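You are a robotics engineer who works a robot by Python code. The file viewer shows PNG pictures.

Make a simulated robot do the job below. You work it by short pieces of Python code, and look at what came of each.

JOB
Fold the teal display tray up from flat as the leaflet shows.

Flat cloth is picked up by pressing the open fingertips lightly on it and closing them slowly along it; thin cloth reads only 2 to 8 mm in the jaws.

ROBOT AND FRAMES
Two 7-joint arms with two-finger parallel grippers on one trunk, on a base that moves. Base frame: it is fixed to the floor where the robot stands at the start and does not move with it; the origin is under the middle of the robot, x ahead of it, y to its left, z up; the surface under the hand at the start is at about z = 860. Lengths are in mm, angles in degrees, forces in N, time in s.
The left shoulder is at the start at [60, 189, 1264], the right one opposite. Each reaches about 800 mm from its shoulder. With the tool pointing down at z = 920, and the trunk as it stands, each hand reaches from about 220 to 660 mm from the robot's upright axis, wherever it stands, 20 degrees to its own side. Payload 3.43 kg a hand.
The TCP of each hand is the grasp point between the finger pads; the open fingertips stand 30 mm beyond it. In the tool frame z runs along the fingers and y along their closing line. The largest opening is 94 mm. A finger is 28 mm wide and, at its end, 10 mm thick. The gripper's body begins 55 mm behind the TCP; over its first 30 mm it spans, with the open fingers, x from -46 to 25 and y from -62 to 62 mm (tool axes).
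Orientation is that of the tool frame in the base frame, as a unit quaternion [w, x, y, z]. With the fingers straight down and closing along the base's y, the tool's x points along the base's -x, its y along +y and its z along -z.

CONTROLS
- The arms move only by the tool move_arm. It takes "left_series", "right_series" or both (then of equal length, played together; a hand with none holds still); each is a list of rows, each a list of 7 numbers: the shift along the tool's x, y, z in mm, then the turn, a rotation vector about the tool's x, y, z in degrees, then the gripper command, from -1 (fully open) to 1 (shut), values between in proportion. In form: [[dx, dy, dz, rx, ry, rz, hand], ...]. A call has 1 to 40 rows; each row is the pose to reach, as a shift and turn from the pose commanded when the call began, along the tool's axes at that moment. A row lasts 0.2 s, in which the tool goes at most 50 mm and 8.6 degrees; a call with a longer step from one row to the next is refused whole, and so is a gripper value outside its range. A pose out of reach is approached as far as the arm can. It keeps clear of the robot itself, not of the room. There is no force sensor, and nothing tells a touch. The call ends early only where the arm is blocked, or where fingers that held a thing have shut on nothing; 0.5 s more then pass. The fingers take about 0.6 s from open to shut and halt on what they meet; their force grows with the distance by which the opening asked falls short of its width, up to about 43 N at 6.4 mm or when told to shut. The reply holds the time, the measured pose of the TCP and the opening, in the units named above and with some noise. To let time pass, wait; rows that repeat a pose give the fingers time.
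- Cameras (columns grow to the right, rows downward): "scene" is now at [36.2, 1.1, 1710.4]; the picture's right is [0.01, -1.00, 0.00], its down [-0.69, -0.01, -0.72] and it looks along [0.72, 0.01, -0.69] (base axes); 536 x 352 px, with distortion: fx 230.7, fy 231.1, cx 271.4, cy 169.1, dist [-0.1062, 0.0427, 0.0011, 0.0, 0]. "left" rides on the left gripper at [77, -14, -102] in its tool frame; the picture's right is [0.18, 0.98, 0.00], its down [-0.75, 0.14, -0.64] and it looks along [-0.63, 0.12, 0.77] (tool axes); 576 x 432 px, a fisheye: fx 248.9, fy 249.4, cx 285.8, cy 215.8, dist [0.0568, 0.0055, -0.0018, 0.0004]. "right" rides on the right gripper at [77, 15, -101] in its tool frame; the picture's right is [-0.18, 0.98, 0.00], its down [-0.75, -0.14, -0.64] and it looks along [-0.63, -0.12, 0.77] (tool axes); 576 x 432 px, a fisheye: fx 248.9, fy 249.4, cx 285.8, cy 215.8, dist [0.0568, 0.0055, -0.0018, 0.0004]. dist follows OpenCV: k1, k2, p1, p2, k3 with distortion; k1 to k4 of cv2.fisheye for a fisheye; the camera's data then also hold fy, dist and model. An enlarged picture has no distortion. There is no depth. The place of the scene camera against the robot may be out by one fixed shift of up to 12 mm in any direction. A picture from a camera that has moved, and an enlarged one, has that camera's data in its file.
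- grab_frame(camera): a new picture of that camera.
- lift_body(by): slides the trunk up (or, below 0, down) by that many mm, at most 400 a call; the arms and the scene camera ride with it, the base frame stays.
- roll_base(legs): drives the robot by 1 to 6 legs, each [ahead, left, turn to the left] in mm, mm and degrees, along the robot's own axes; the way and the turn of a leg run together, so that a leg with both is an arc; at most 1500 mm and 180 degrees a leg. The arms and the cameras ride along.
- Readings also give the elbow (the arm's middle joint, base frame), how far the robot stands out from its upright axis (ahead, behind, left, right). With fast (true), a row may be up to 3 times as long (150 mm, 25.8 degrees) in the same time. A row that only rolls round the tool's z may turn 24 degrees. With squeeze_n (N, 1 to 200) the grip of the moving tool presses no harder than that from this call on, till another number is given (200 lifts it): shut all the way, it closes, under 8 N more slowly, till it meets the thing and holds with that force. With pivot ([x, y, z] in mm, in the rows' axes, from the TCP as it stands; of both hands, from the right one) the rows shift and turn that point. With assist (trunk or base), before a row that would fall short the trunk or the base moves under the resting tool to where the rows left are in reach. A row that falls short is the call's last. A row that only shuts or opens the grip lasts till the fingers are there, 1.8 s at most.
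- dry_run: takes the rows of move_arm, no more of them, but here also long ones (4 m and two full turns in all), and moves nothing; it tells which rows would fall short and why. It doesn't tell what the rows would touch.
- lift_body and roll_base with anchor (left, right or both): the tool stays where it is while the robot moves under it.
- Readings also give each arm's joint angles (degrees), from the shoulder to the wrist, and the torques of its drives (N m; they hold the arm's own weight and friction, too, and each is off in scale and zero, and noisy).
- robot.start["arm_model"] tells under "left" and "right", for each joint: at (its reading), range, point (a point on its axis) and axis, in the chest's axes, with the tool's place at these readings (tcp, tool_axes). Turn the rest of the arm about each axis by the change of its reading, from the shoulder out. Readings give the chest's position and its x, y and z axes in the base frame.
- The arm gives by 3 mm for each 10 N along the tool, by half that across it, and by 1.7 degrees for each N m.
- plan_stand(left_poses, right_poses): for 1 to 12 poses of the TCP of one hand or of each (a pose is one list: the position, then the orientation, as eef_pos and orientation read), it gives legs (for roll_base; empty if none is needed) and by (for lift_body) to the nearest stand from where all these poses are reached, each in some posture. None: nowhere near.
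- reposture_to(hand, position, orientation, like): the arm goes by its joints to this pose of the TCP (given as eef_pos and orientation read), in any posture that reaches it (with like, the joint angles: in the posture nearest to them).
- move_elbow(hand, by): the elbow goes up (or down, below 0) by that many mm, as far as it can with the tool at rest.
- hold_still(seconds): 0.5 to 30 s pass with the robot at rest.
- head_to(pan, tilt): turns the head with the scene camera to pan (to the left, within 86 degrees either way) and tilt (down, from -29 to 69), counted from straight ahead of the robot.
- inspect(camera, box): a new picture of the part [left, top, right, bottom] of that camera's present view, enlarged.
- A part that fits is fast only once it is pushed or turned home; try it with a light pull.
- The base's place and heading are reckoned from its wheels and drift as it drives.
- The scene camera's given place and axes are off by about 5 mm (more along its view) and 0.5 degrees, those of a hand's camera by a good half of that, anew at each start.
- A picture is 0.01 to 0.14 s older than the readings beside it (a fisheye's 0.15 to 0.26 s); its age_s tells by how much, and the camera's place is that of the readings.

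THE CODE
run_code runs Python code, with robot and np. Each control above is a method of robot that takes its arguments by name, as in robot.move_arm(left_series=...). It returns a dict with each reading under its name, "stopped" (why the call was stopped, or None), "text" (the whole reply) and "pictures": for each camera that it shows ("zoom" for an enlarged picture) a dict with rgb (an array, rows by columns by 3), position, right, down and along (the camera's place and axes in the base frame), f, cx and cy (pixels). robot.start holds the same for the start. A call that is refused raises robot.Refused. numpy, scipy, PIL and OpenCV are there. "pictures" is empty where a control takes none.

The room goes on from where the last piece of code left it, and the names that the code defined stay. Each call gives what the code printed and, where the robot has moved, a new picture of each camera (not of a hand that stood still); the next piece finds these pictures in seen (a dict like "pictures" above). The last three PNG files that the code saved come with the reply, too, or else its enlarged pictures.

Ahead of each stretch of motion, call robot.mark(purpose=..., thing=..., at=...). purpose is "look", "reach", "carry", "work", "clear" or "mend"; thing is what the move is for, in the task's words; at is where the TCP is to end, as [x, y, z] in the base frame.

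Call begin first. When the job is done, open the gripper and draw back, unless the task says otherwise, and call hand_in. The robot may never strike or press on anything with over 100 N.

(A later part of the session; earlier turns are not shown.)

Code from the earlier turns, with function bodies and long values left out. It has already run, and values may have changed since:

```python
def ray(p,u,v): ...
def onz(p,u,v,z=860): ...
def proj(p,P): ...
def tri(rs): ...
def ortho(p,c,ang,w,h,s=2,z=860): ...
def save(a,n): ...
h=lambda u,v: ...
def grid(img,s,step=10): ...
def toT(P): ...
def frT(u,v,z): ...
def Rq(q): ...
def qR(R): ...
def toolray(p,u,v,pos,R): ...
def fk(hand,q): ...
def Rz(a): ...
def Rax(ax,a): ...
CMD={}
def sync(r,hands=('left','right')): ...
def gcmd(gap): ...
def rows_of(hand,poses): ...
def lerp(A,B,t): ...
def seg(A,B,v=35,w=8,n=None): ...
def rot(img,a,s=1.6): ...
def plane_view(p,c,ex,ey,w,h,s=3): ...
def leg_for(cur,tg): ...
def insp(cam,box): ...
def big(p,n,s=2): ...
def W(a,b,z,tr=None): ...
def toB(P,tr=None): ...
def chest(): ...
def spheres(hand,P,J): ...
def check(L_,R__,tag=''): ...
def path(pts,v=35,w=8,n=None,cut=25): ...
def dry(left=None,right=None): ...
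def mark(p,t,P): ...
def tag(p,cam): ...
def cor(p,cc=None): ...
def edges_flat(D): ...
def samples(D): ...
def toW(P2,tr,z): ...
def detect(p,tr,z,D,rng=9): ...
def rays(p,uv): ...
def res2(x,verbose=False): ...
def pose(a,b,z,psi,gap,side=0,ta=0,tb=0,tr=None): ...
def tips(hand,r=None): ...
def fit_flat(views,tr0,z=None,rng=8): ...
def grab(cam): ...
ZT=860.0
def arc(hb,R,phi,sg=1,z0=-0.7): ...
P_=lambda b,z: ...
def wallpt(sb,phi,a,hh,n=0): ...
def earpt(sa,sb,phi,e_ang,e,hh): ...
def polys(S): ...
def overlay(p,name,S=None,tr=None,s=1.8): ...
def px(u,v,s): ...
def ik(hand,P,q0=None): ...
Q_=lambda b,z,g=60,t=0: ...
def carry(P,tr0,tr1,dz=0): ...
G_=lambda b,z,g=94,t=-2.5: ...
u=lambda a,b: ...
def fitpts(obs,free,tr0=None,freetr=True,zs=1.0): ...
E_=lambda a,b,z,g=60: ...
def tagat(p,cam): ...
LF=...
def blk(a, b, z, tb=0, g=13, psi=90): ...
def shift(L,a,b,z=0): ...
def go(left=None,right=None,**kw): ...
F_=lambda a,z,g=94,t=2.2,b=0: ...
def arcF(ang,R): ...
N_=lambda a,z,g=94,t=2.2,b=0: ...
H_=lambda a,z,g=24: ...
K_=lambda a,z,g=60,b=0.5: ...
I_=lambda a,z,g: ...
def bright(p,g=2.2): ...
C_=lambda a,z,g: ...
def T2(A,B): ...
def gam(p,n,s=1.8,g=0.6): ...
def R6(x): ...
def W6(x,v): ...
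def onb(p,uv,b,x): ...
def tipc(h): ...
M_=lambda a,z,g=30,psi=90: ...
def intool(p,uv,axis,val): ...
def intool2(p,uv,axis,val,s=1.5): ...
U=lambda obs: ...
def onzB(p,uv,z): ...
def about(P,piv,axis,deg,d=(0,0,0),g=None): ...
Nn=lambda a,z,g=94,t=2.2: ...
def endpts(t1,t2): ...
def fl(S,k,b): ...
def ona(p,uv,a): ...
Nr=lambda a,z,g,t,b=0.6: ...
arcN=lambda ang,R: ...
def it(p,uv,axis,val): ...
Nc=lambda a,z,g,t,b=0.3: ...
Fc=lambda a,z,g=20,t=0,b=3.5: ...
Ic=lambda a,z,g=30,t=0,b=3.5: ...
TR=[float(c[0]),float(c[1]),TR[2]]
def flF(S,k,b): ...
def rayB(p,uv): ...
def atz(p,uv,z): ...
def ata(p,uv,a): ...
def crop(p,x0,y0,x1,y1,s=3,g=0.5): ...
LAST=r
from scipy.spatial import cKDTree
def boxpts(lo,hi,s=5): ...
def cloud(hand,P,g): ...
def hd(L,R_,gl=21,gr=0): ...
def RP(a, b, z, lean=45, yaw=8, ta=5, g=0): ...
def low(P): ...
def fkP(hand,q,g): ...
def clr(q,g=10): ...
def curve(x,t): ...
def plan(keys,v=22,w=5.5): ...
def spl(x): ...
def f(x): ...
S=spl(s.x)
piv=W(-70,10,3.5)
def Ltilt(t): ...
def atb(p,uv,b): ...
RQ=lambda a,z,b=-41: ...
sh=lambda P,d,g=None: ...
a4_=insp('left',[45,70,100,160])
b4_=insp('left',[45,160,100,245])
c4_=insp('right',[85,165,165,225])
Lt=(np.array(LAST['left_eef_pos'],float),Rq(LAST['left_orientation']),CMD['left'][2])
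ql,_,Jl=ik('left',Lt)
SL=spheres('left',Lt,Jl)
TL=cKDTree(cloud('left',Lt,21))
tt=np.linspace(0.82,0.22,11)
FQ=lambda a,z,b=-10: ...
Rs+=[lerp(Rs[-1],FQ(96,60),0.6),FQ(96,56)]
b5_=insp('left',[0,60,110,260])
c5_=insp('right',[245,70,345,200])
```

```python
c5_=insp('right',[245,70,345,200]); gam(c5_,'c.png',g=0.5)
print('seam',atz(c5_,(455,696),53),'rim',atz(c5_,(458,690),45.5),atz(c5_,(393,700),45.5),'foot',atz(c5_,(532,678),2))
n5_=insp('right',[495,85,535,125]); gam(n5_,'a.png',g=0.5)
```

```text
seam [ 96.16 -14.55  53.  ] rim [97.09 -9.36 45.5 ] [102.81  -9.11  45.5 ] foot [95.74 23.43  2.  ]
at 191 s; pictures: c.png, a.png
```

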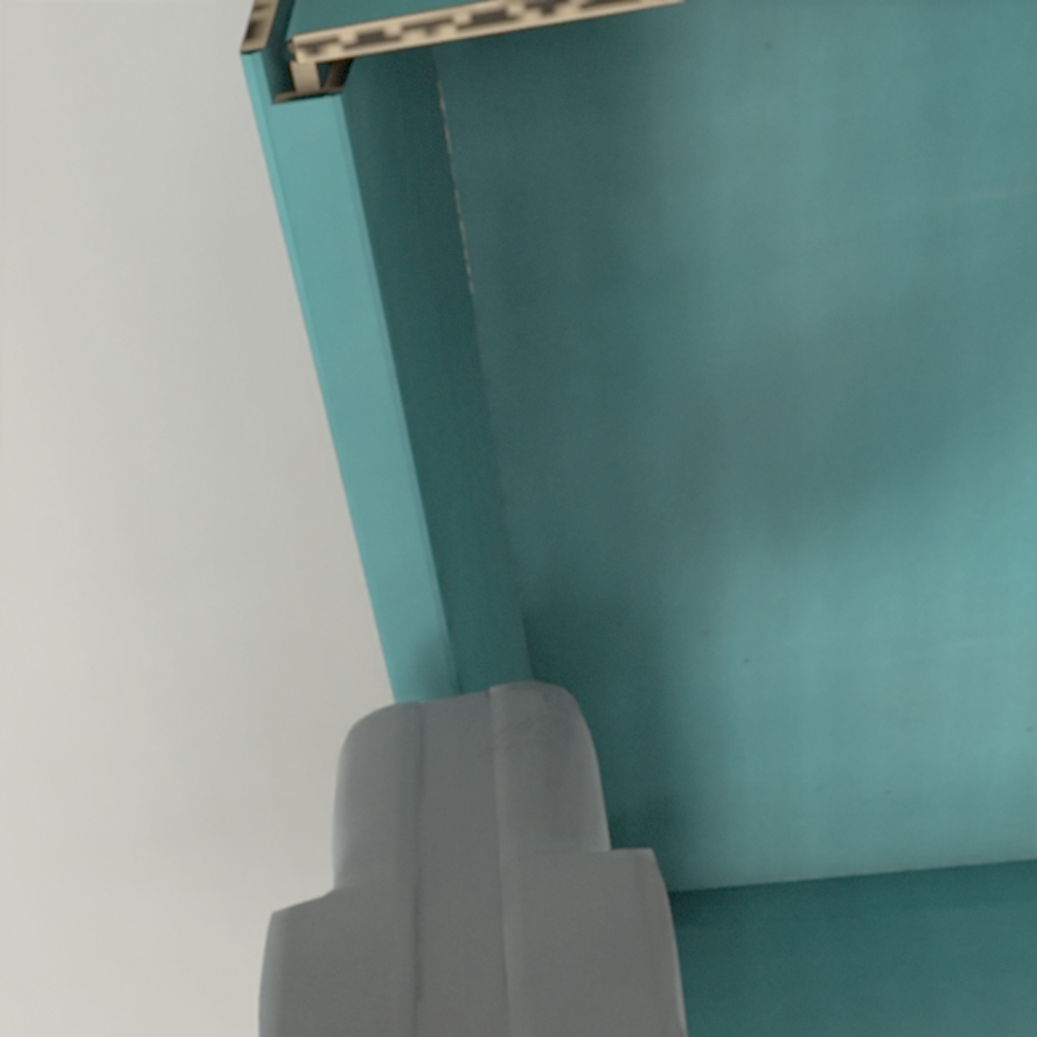

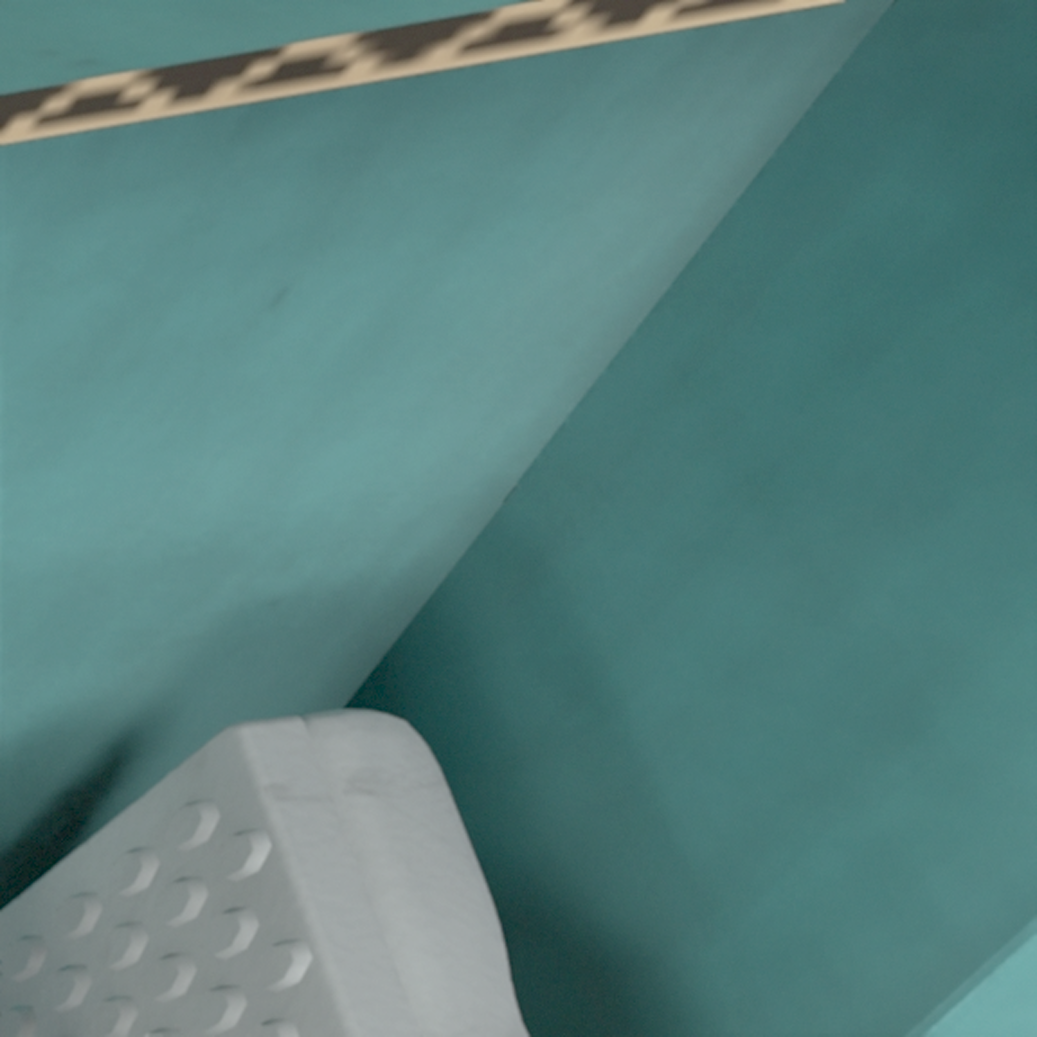

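```python
S_=[FQ(94.8,52,-8),FQ(94.5,48,-7),FQ(94.5,44,-7),FQ(94.5,40,-7),FQ(94.5,36,-7),FQ(94.5,33,-7)]
mark('work','far inner wall of the tray',FQ(94.5,46,-7))
r=go(right=S_)
print(tips('right'))
a6_=insp('left',[45,70,100,160]); gam(a6_,'a.png',g=0.5)
c6_=insp('right',[245,60,345,200]); gam(c6_,'c.png',g=0.5)
```

```text
left [709.4, 79.2, 897.9] err [-2.09  0.98 -0.8 ] [ 0.16 -0.13 -0.02] gap 22.1 q [-17.6, 75.4, 8.8, 60.5, 18.4, 52.9, 36.5] tau [-0.11, -16.68, -13.0, -1.98, -0.03, 0.34, 0.0]
right [707.1, -76.6, 935.6] err [-1.4 -1.  11.8] [-0.75 -0.15  0.05] gap 0.1 q [-6.6, 58.8, 12.0, 85.9, 2.5, 10.0, -29.4] tau [-0.01, -3.9, -0.19, 1.5, 0.05, 0.14, 0.07]
t 192.3 chest [296.3, 299.2, 1266.7]
[array([95.59,  1.88, 46.41]), array([95.69,  1.88, 46.42])]
at 192 s; pictures: scene, right, a.png, c.png
```

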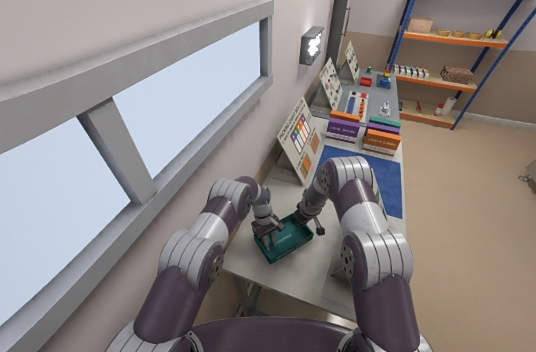

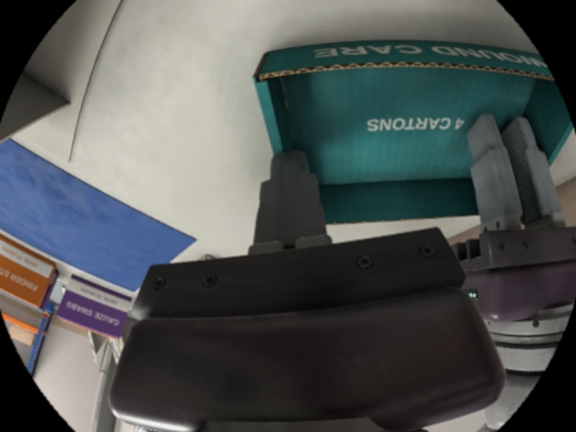

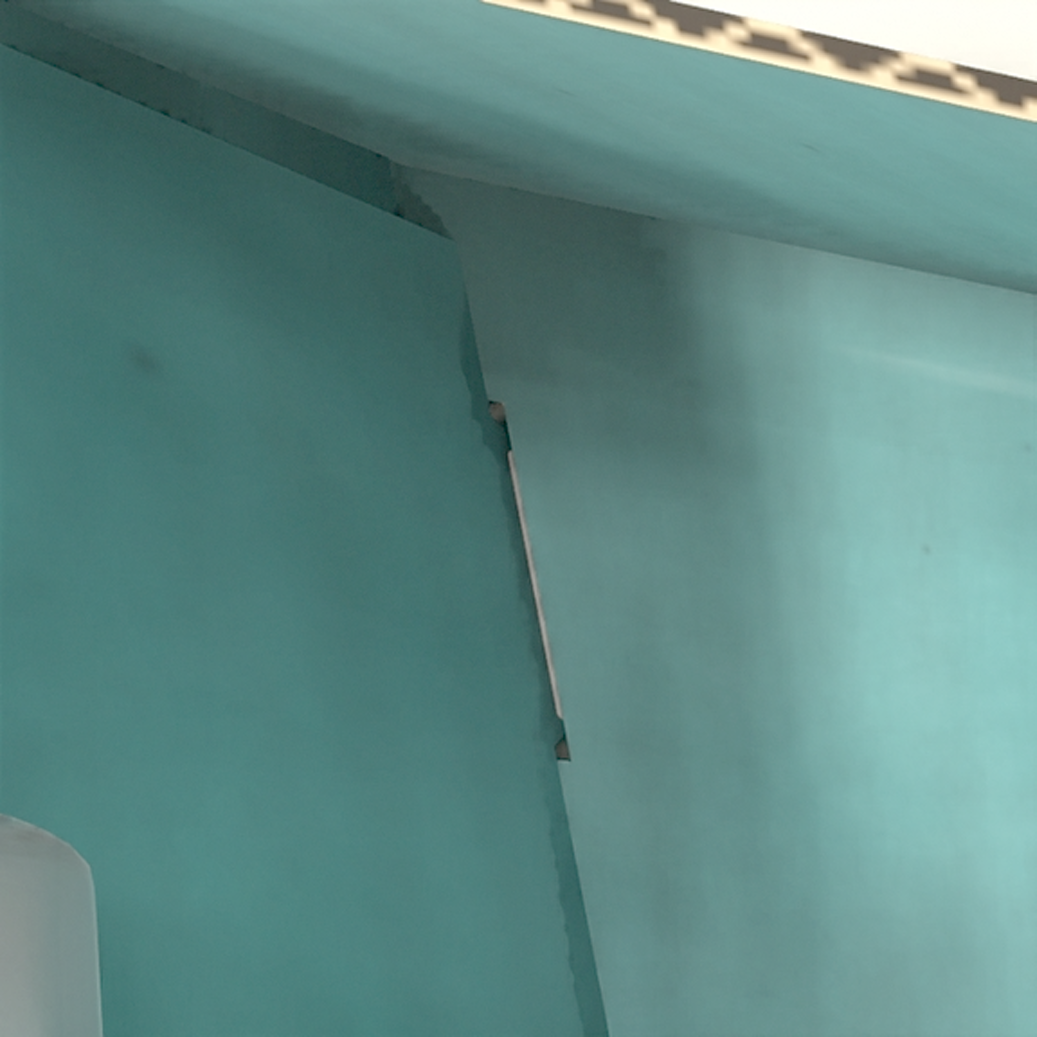

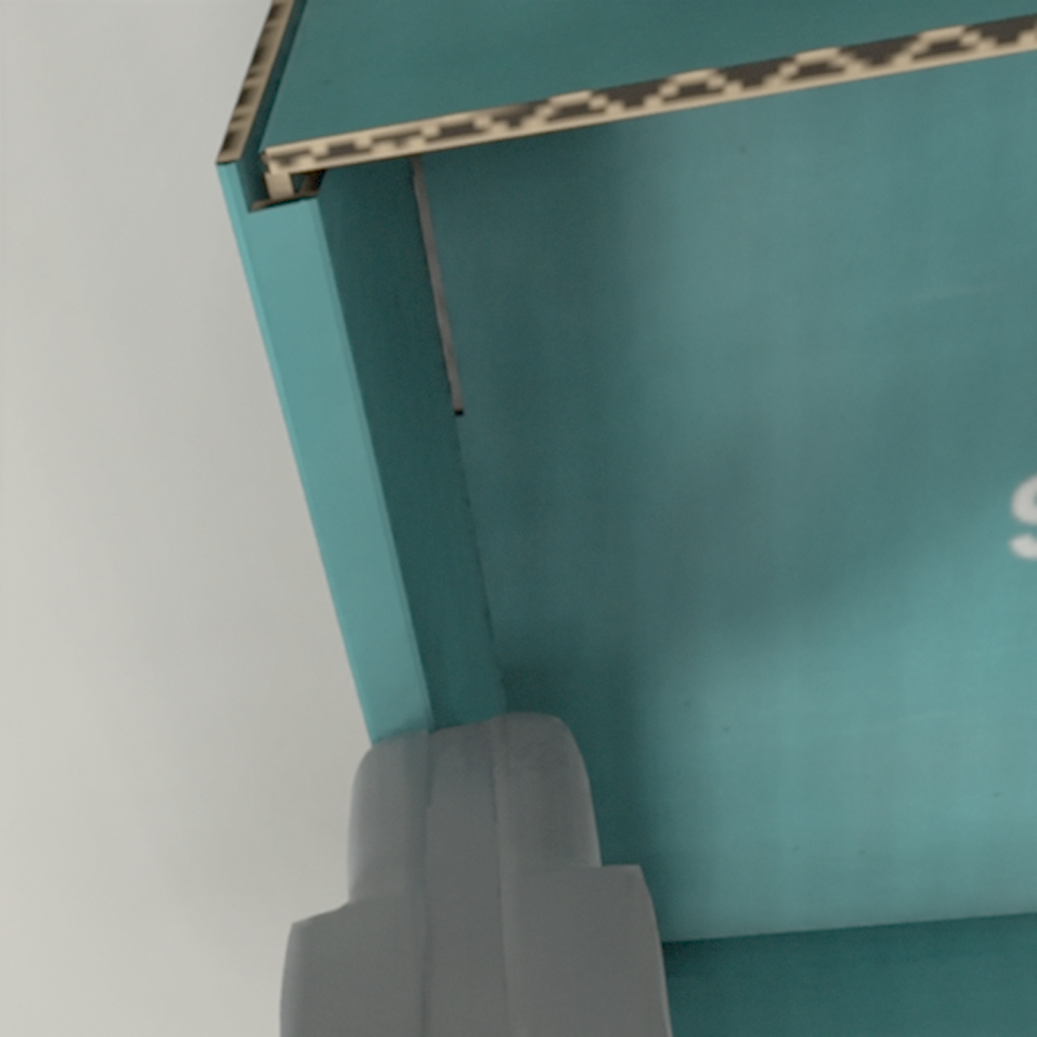

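```python
Lk=[CMD['left'],sh(about(CMD['left'],piv,[1,0,0],4),[4,0,62]),sh(about(CMD['left'],piv,[1,0,0],10),[-25,10,135],94)]
Rk=[FQ(94.5,50,-7),FQ(97,72,-7),RP(108,-5,135,12,0,-5,94)]
Ls=[CMD['left']]*3+path(Lk,n=6,cut=15)
Rs=[FQ(94.5,38,-7),FQ(94.5,44,-7),FQ(94.5,50,-7)]+path(Rk,n=6,cut=10)
ok=True
for L_,R_ in zip(Ls,Rs):
    h=hd(L_,R_,(1-L_[2])*47,(1-R_[2])*47);ok&=h>25
    print(toB(L_[0]).round(),round((1-L_[2])*47),'hands %.0f'%h,end=' ');check(L_,R_)
print(ok,dry(left=Ls,right=Rs))
```

```text
[-61.  11.  39.] 22 hands 42  arms 22 (42, 41) leaflet 89 wall 58 L [-17.  76.   9.  59.  18.  54.  37.] 0 R [ -6.  60.  12.  84.   5.  11. -32.] 0
[-61.  11.  39.] 22 hands 43  arms 26 (42, 41) leaflet 90 wall 58 L [-17.  76.   9.  59.  18.  54.  37.] 0 R [ -6.  59.  12.  84.   5.  11. -32.] 0
[-61.  11.  39.] 22 hands 43  arms 29 (42, 41) leaflet 90 wall 58 L [-17.  76.   9.  59.  18.  54.  37.] 0 R [ -6.  58.  12.  85.   5.  12. -31.] 0
[-60.  10.  62.] 22 hands 43  arms 23 (42, 41) leaflet 92 wall 62 L [-18.  71.   9.  64.  17.  52.  38.] 0 R [ -6.  56.  12.  86.   4.  13. -31.] 0
[-58.   9.  85.] 22 hands 42  arms 18 (42, 41) leaflet 93 wall 65 L [-19.  67.   9.  68.  16.  52.  39.] 0 R [ -6.  54.  12.  87.   4.  14. -31.] 0
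[-61.  10. 108.] 30 hands 47  arms 19 (42, 41) leaflet 87 wall 67 L [-19.  62.   9.  72.  15.  51.  40.] 0 R [ -6.  52.  12.  87.   4.  16. -31.] 0
[-69.  11. 130.] 51 hands 57  arms 27 (42, 41) leaflet 80 wall 67 L [-19.  58.   9.  77.  14.  49.  41.] 0 R [ -6.  50.  12.  87.   4.  18. -31.] 0
[-78.  13. 152.] 73 hands 67  arms 37 (42, 41) leaflet 74 wall 65 L [-19.  53.   9.  81.  12.  48.  42.] 0 R [ -5.  48.  12.  87.   4.  19. -31.] 0
[-86.  15. 173.] 94 hands 60  arms 48 (42, 41) leaflet 70 wall 60 L [-18.  49.   9.  85.  10.  47.  43.] 0 R [ -5.  47.  12.  87.   3.  21. -31.] 0
dry: every row is in reach
True True
at 192 s; pictures: scene
```

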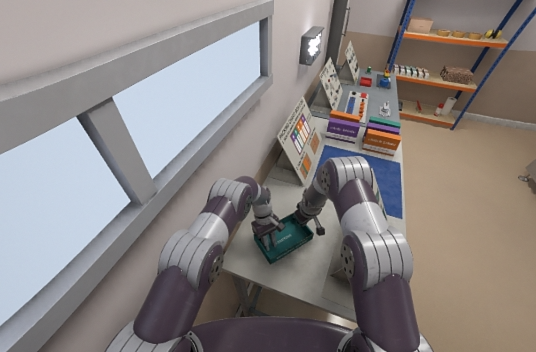

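```python
mark('clear','teal display tray',Rs[-1])
r=go(left=Ls,right=Rs)
a_=insp('scene',[240,200,330,275]); gam(a_,'a.png')
gl=grab('left');gam(gl,'b.png');gr=grab('right');gam(gr,'c.png')
```

```text
left [710.8, 103.1, 1033.4] err [-2.71 -0.34  0.01] [0.02 0.01 0.2 ] gap 94.2 q [-18.6, 45.6, 13.0, 84.7, 10.3, 46.2, 43.6] tau [-0.31, -14.15, -12.78, -1.97, -0.09, 0.13, 0.03]
right [709.3, -89.4, 1027.6] err [-2.18 -0.48  1.8 ] [-0.19 -0.24  0.23] gap 94.1 q [-5.2, 46.2, 9.8, 91.6, 3.6, 19.1, -31.7] tau [0.13, -13.83, -7.1, -3.8, -0.03, -0.16, 0.06]
t 195.2 chest [299.3, 295.3, 1267.8]
at 195 s; pictures: scene, right, left, a.png, b.png, c.png
```

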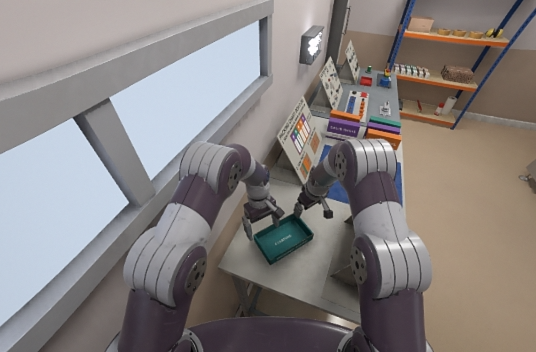

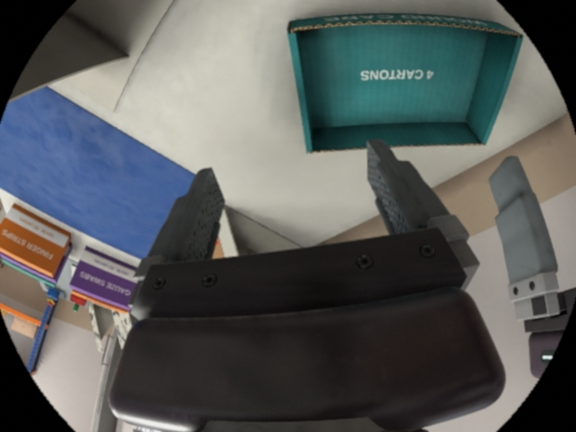

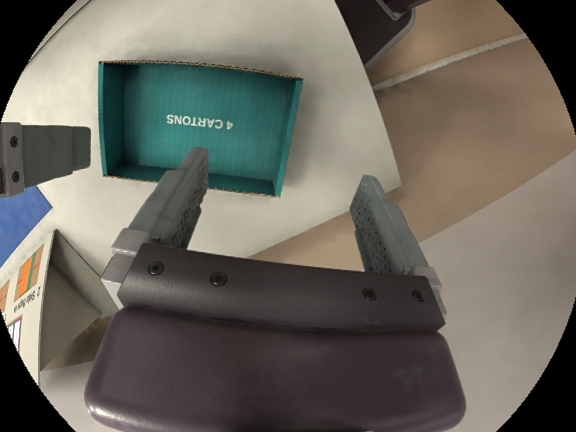

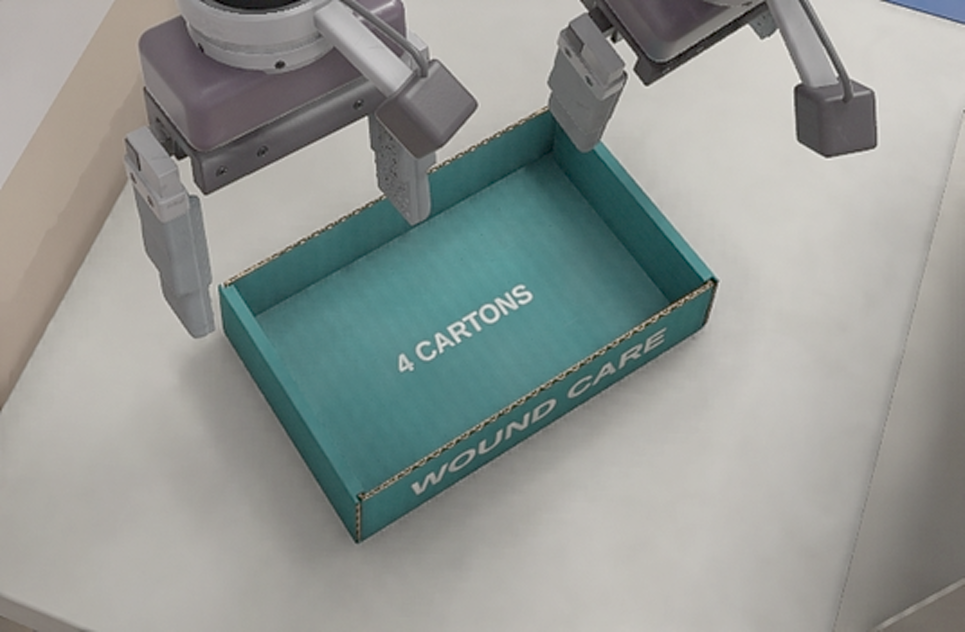

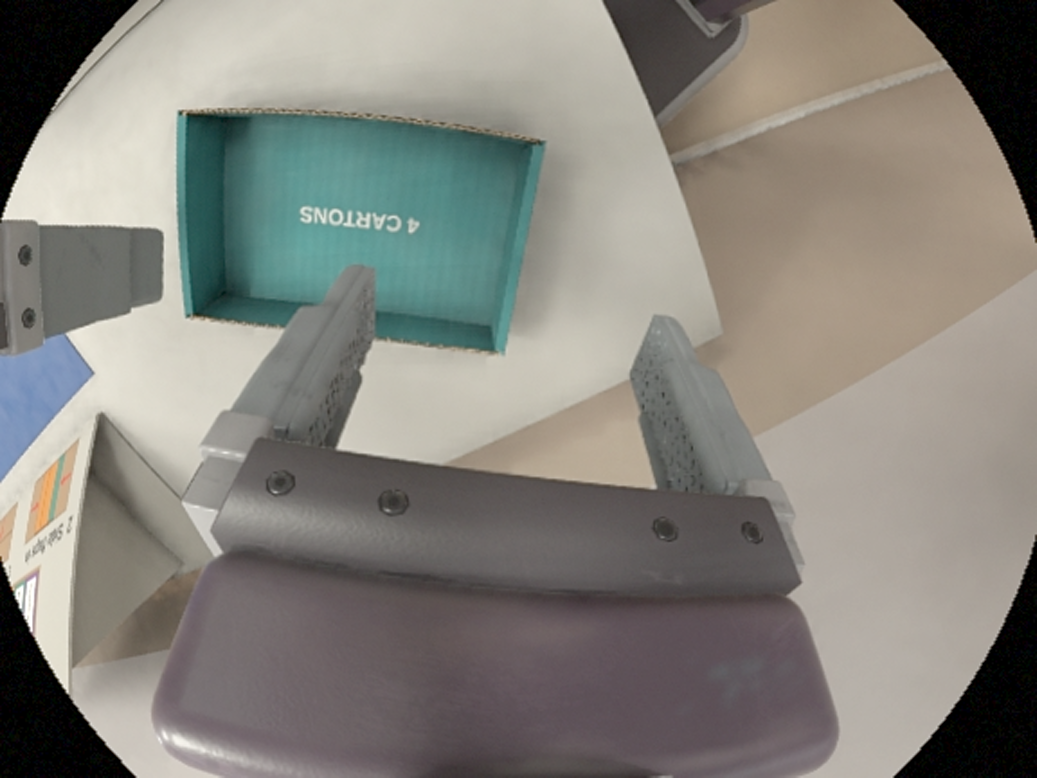

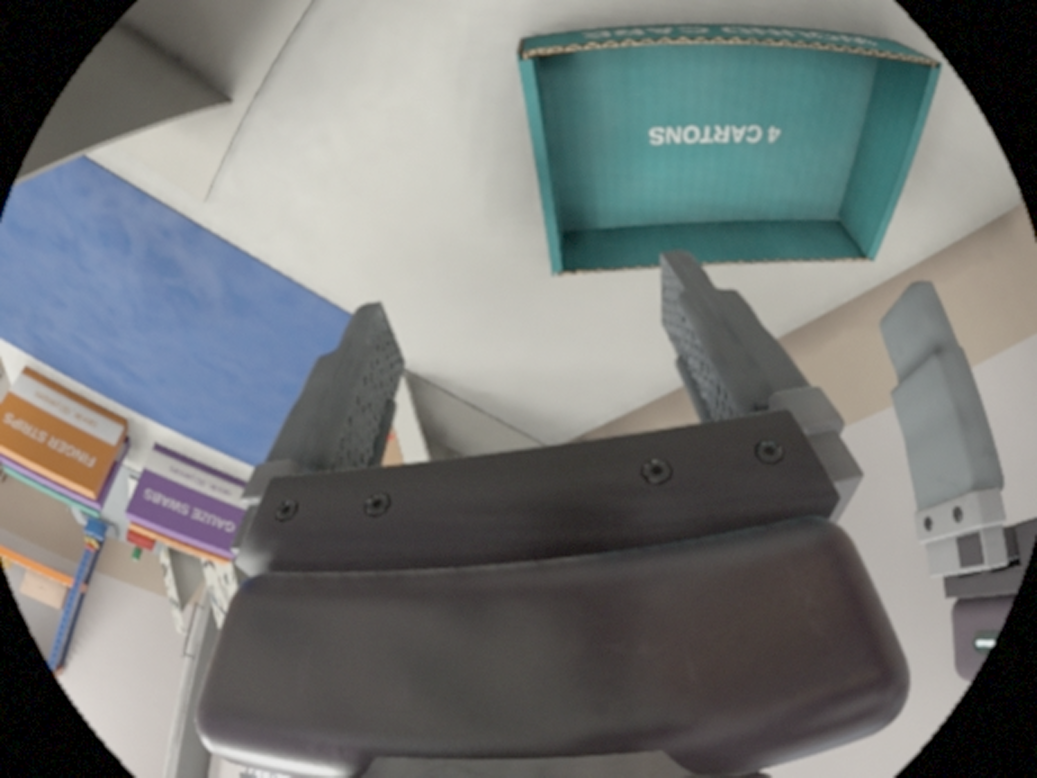

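```python
r=robot.hold_still(seconds=5);LAST=r
a7_=insp('left',[95,55,150,182]); gam(a7_,'a.png',g=0.5)
b7_=insp('right',[455,25,528,150]); gam(b7_,'b.png',g=0.5)
c7_=insp('scene',[210,50,440,330]); gam(c7_,'c.png',g=0.8)
```

```text
at 200 s; pictures: scene, a.png, b.png, c.png
```

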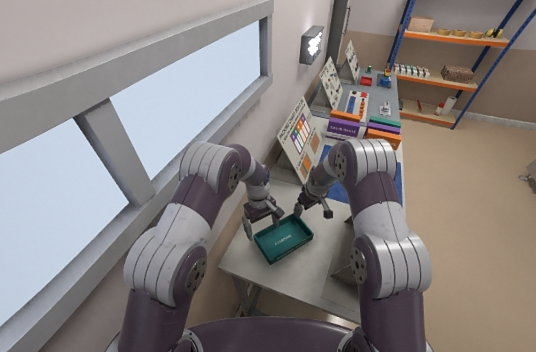

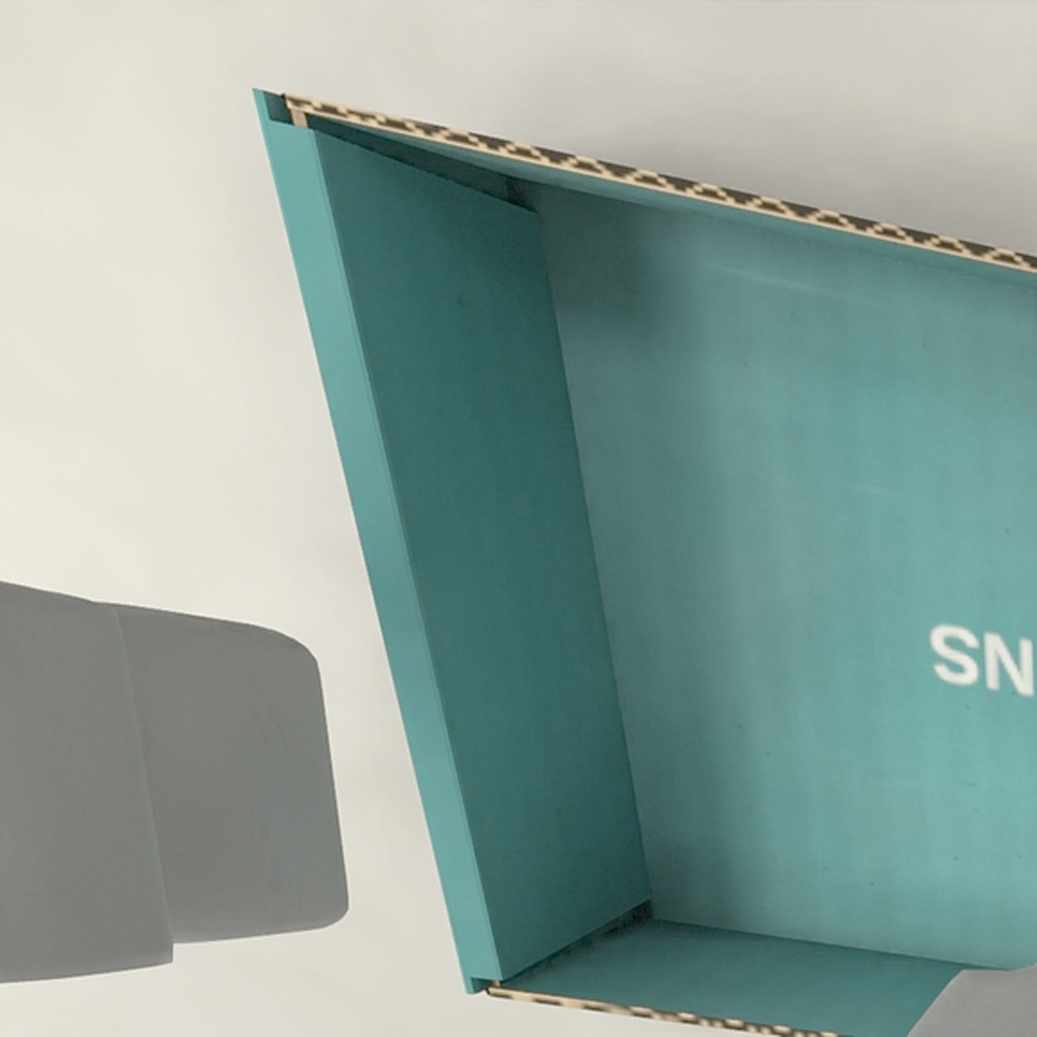

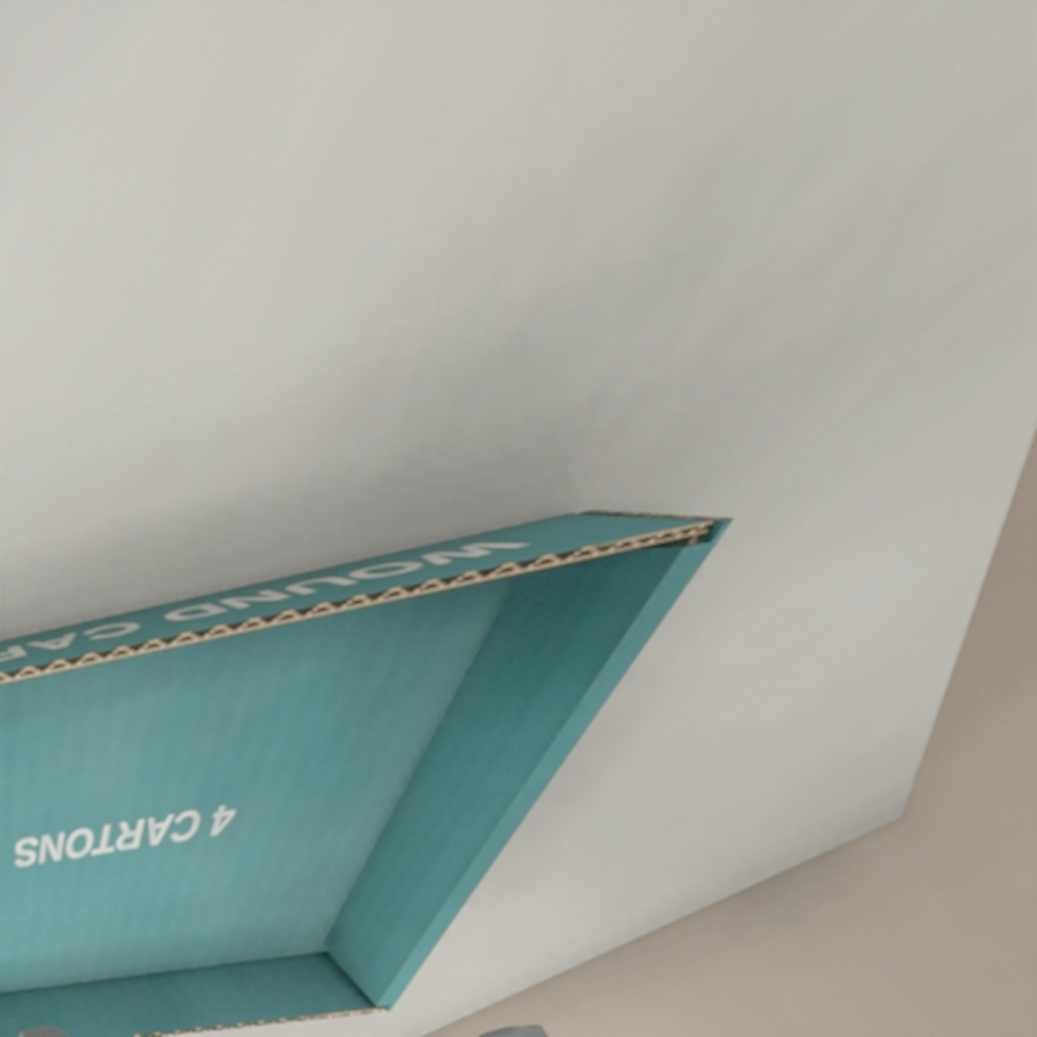

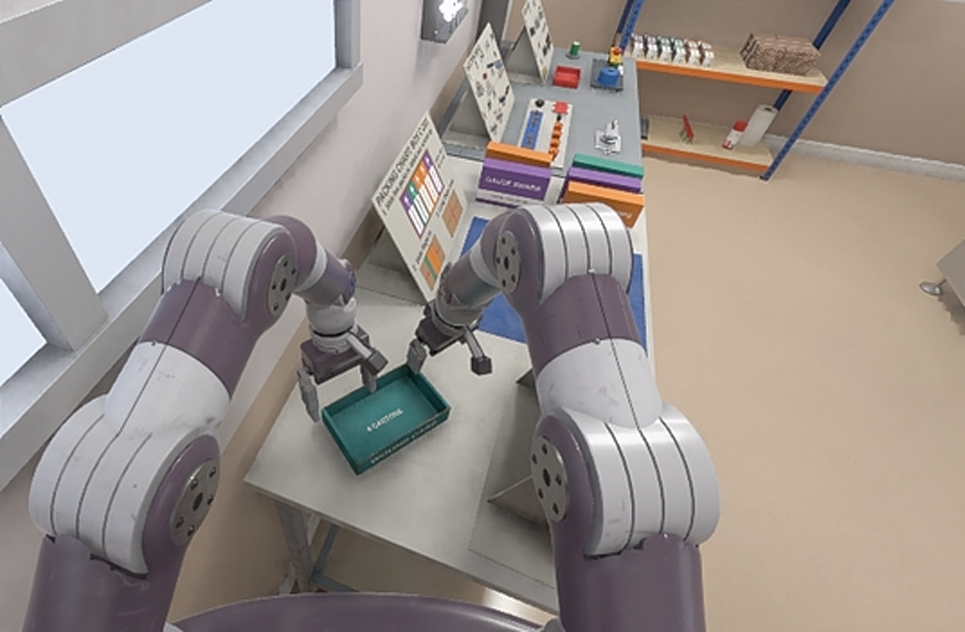

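Request:
hand_in()

```text
Handed in.
```

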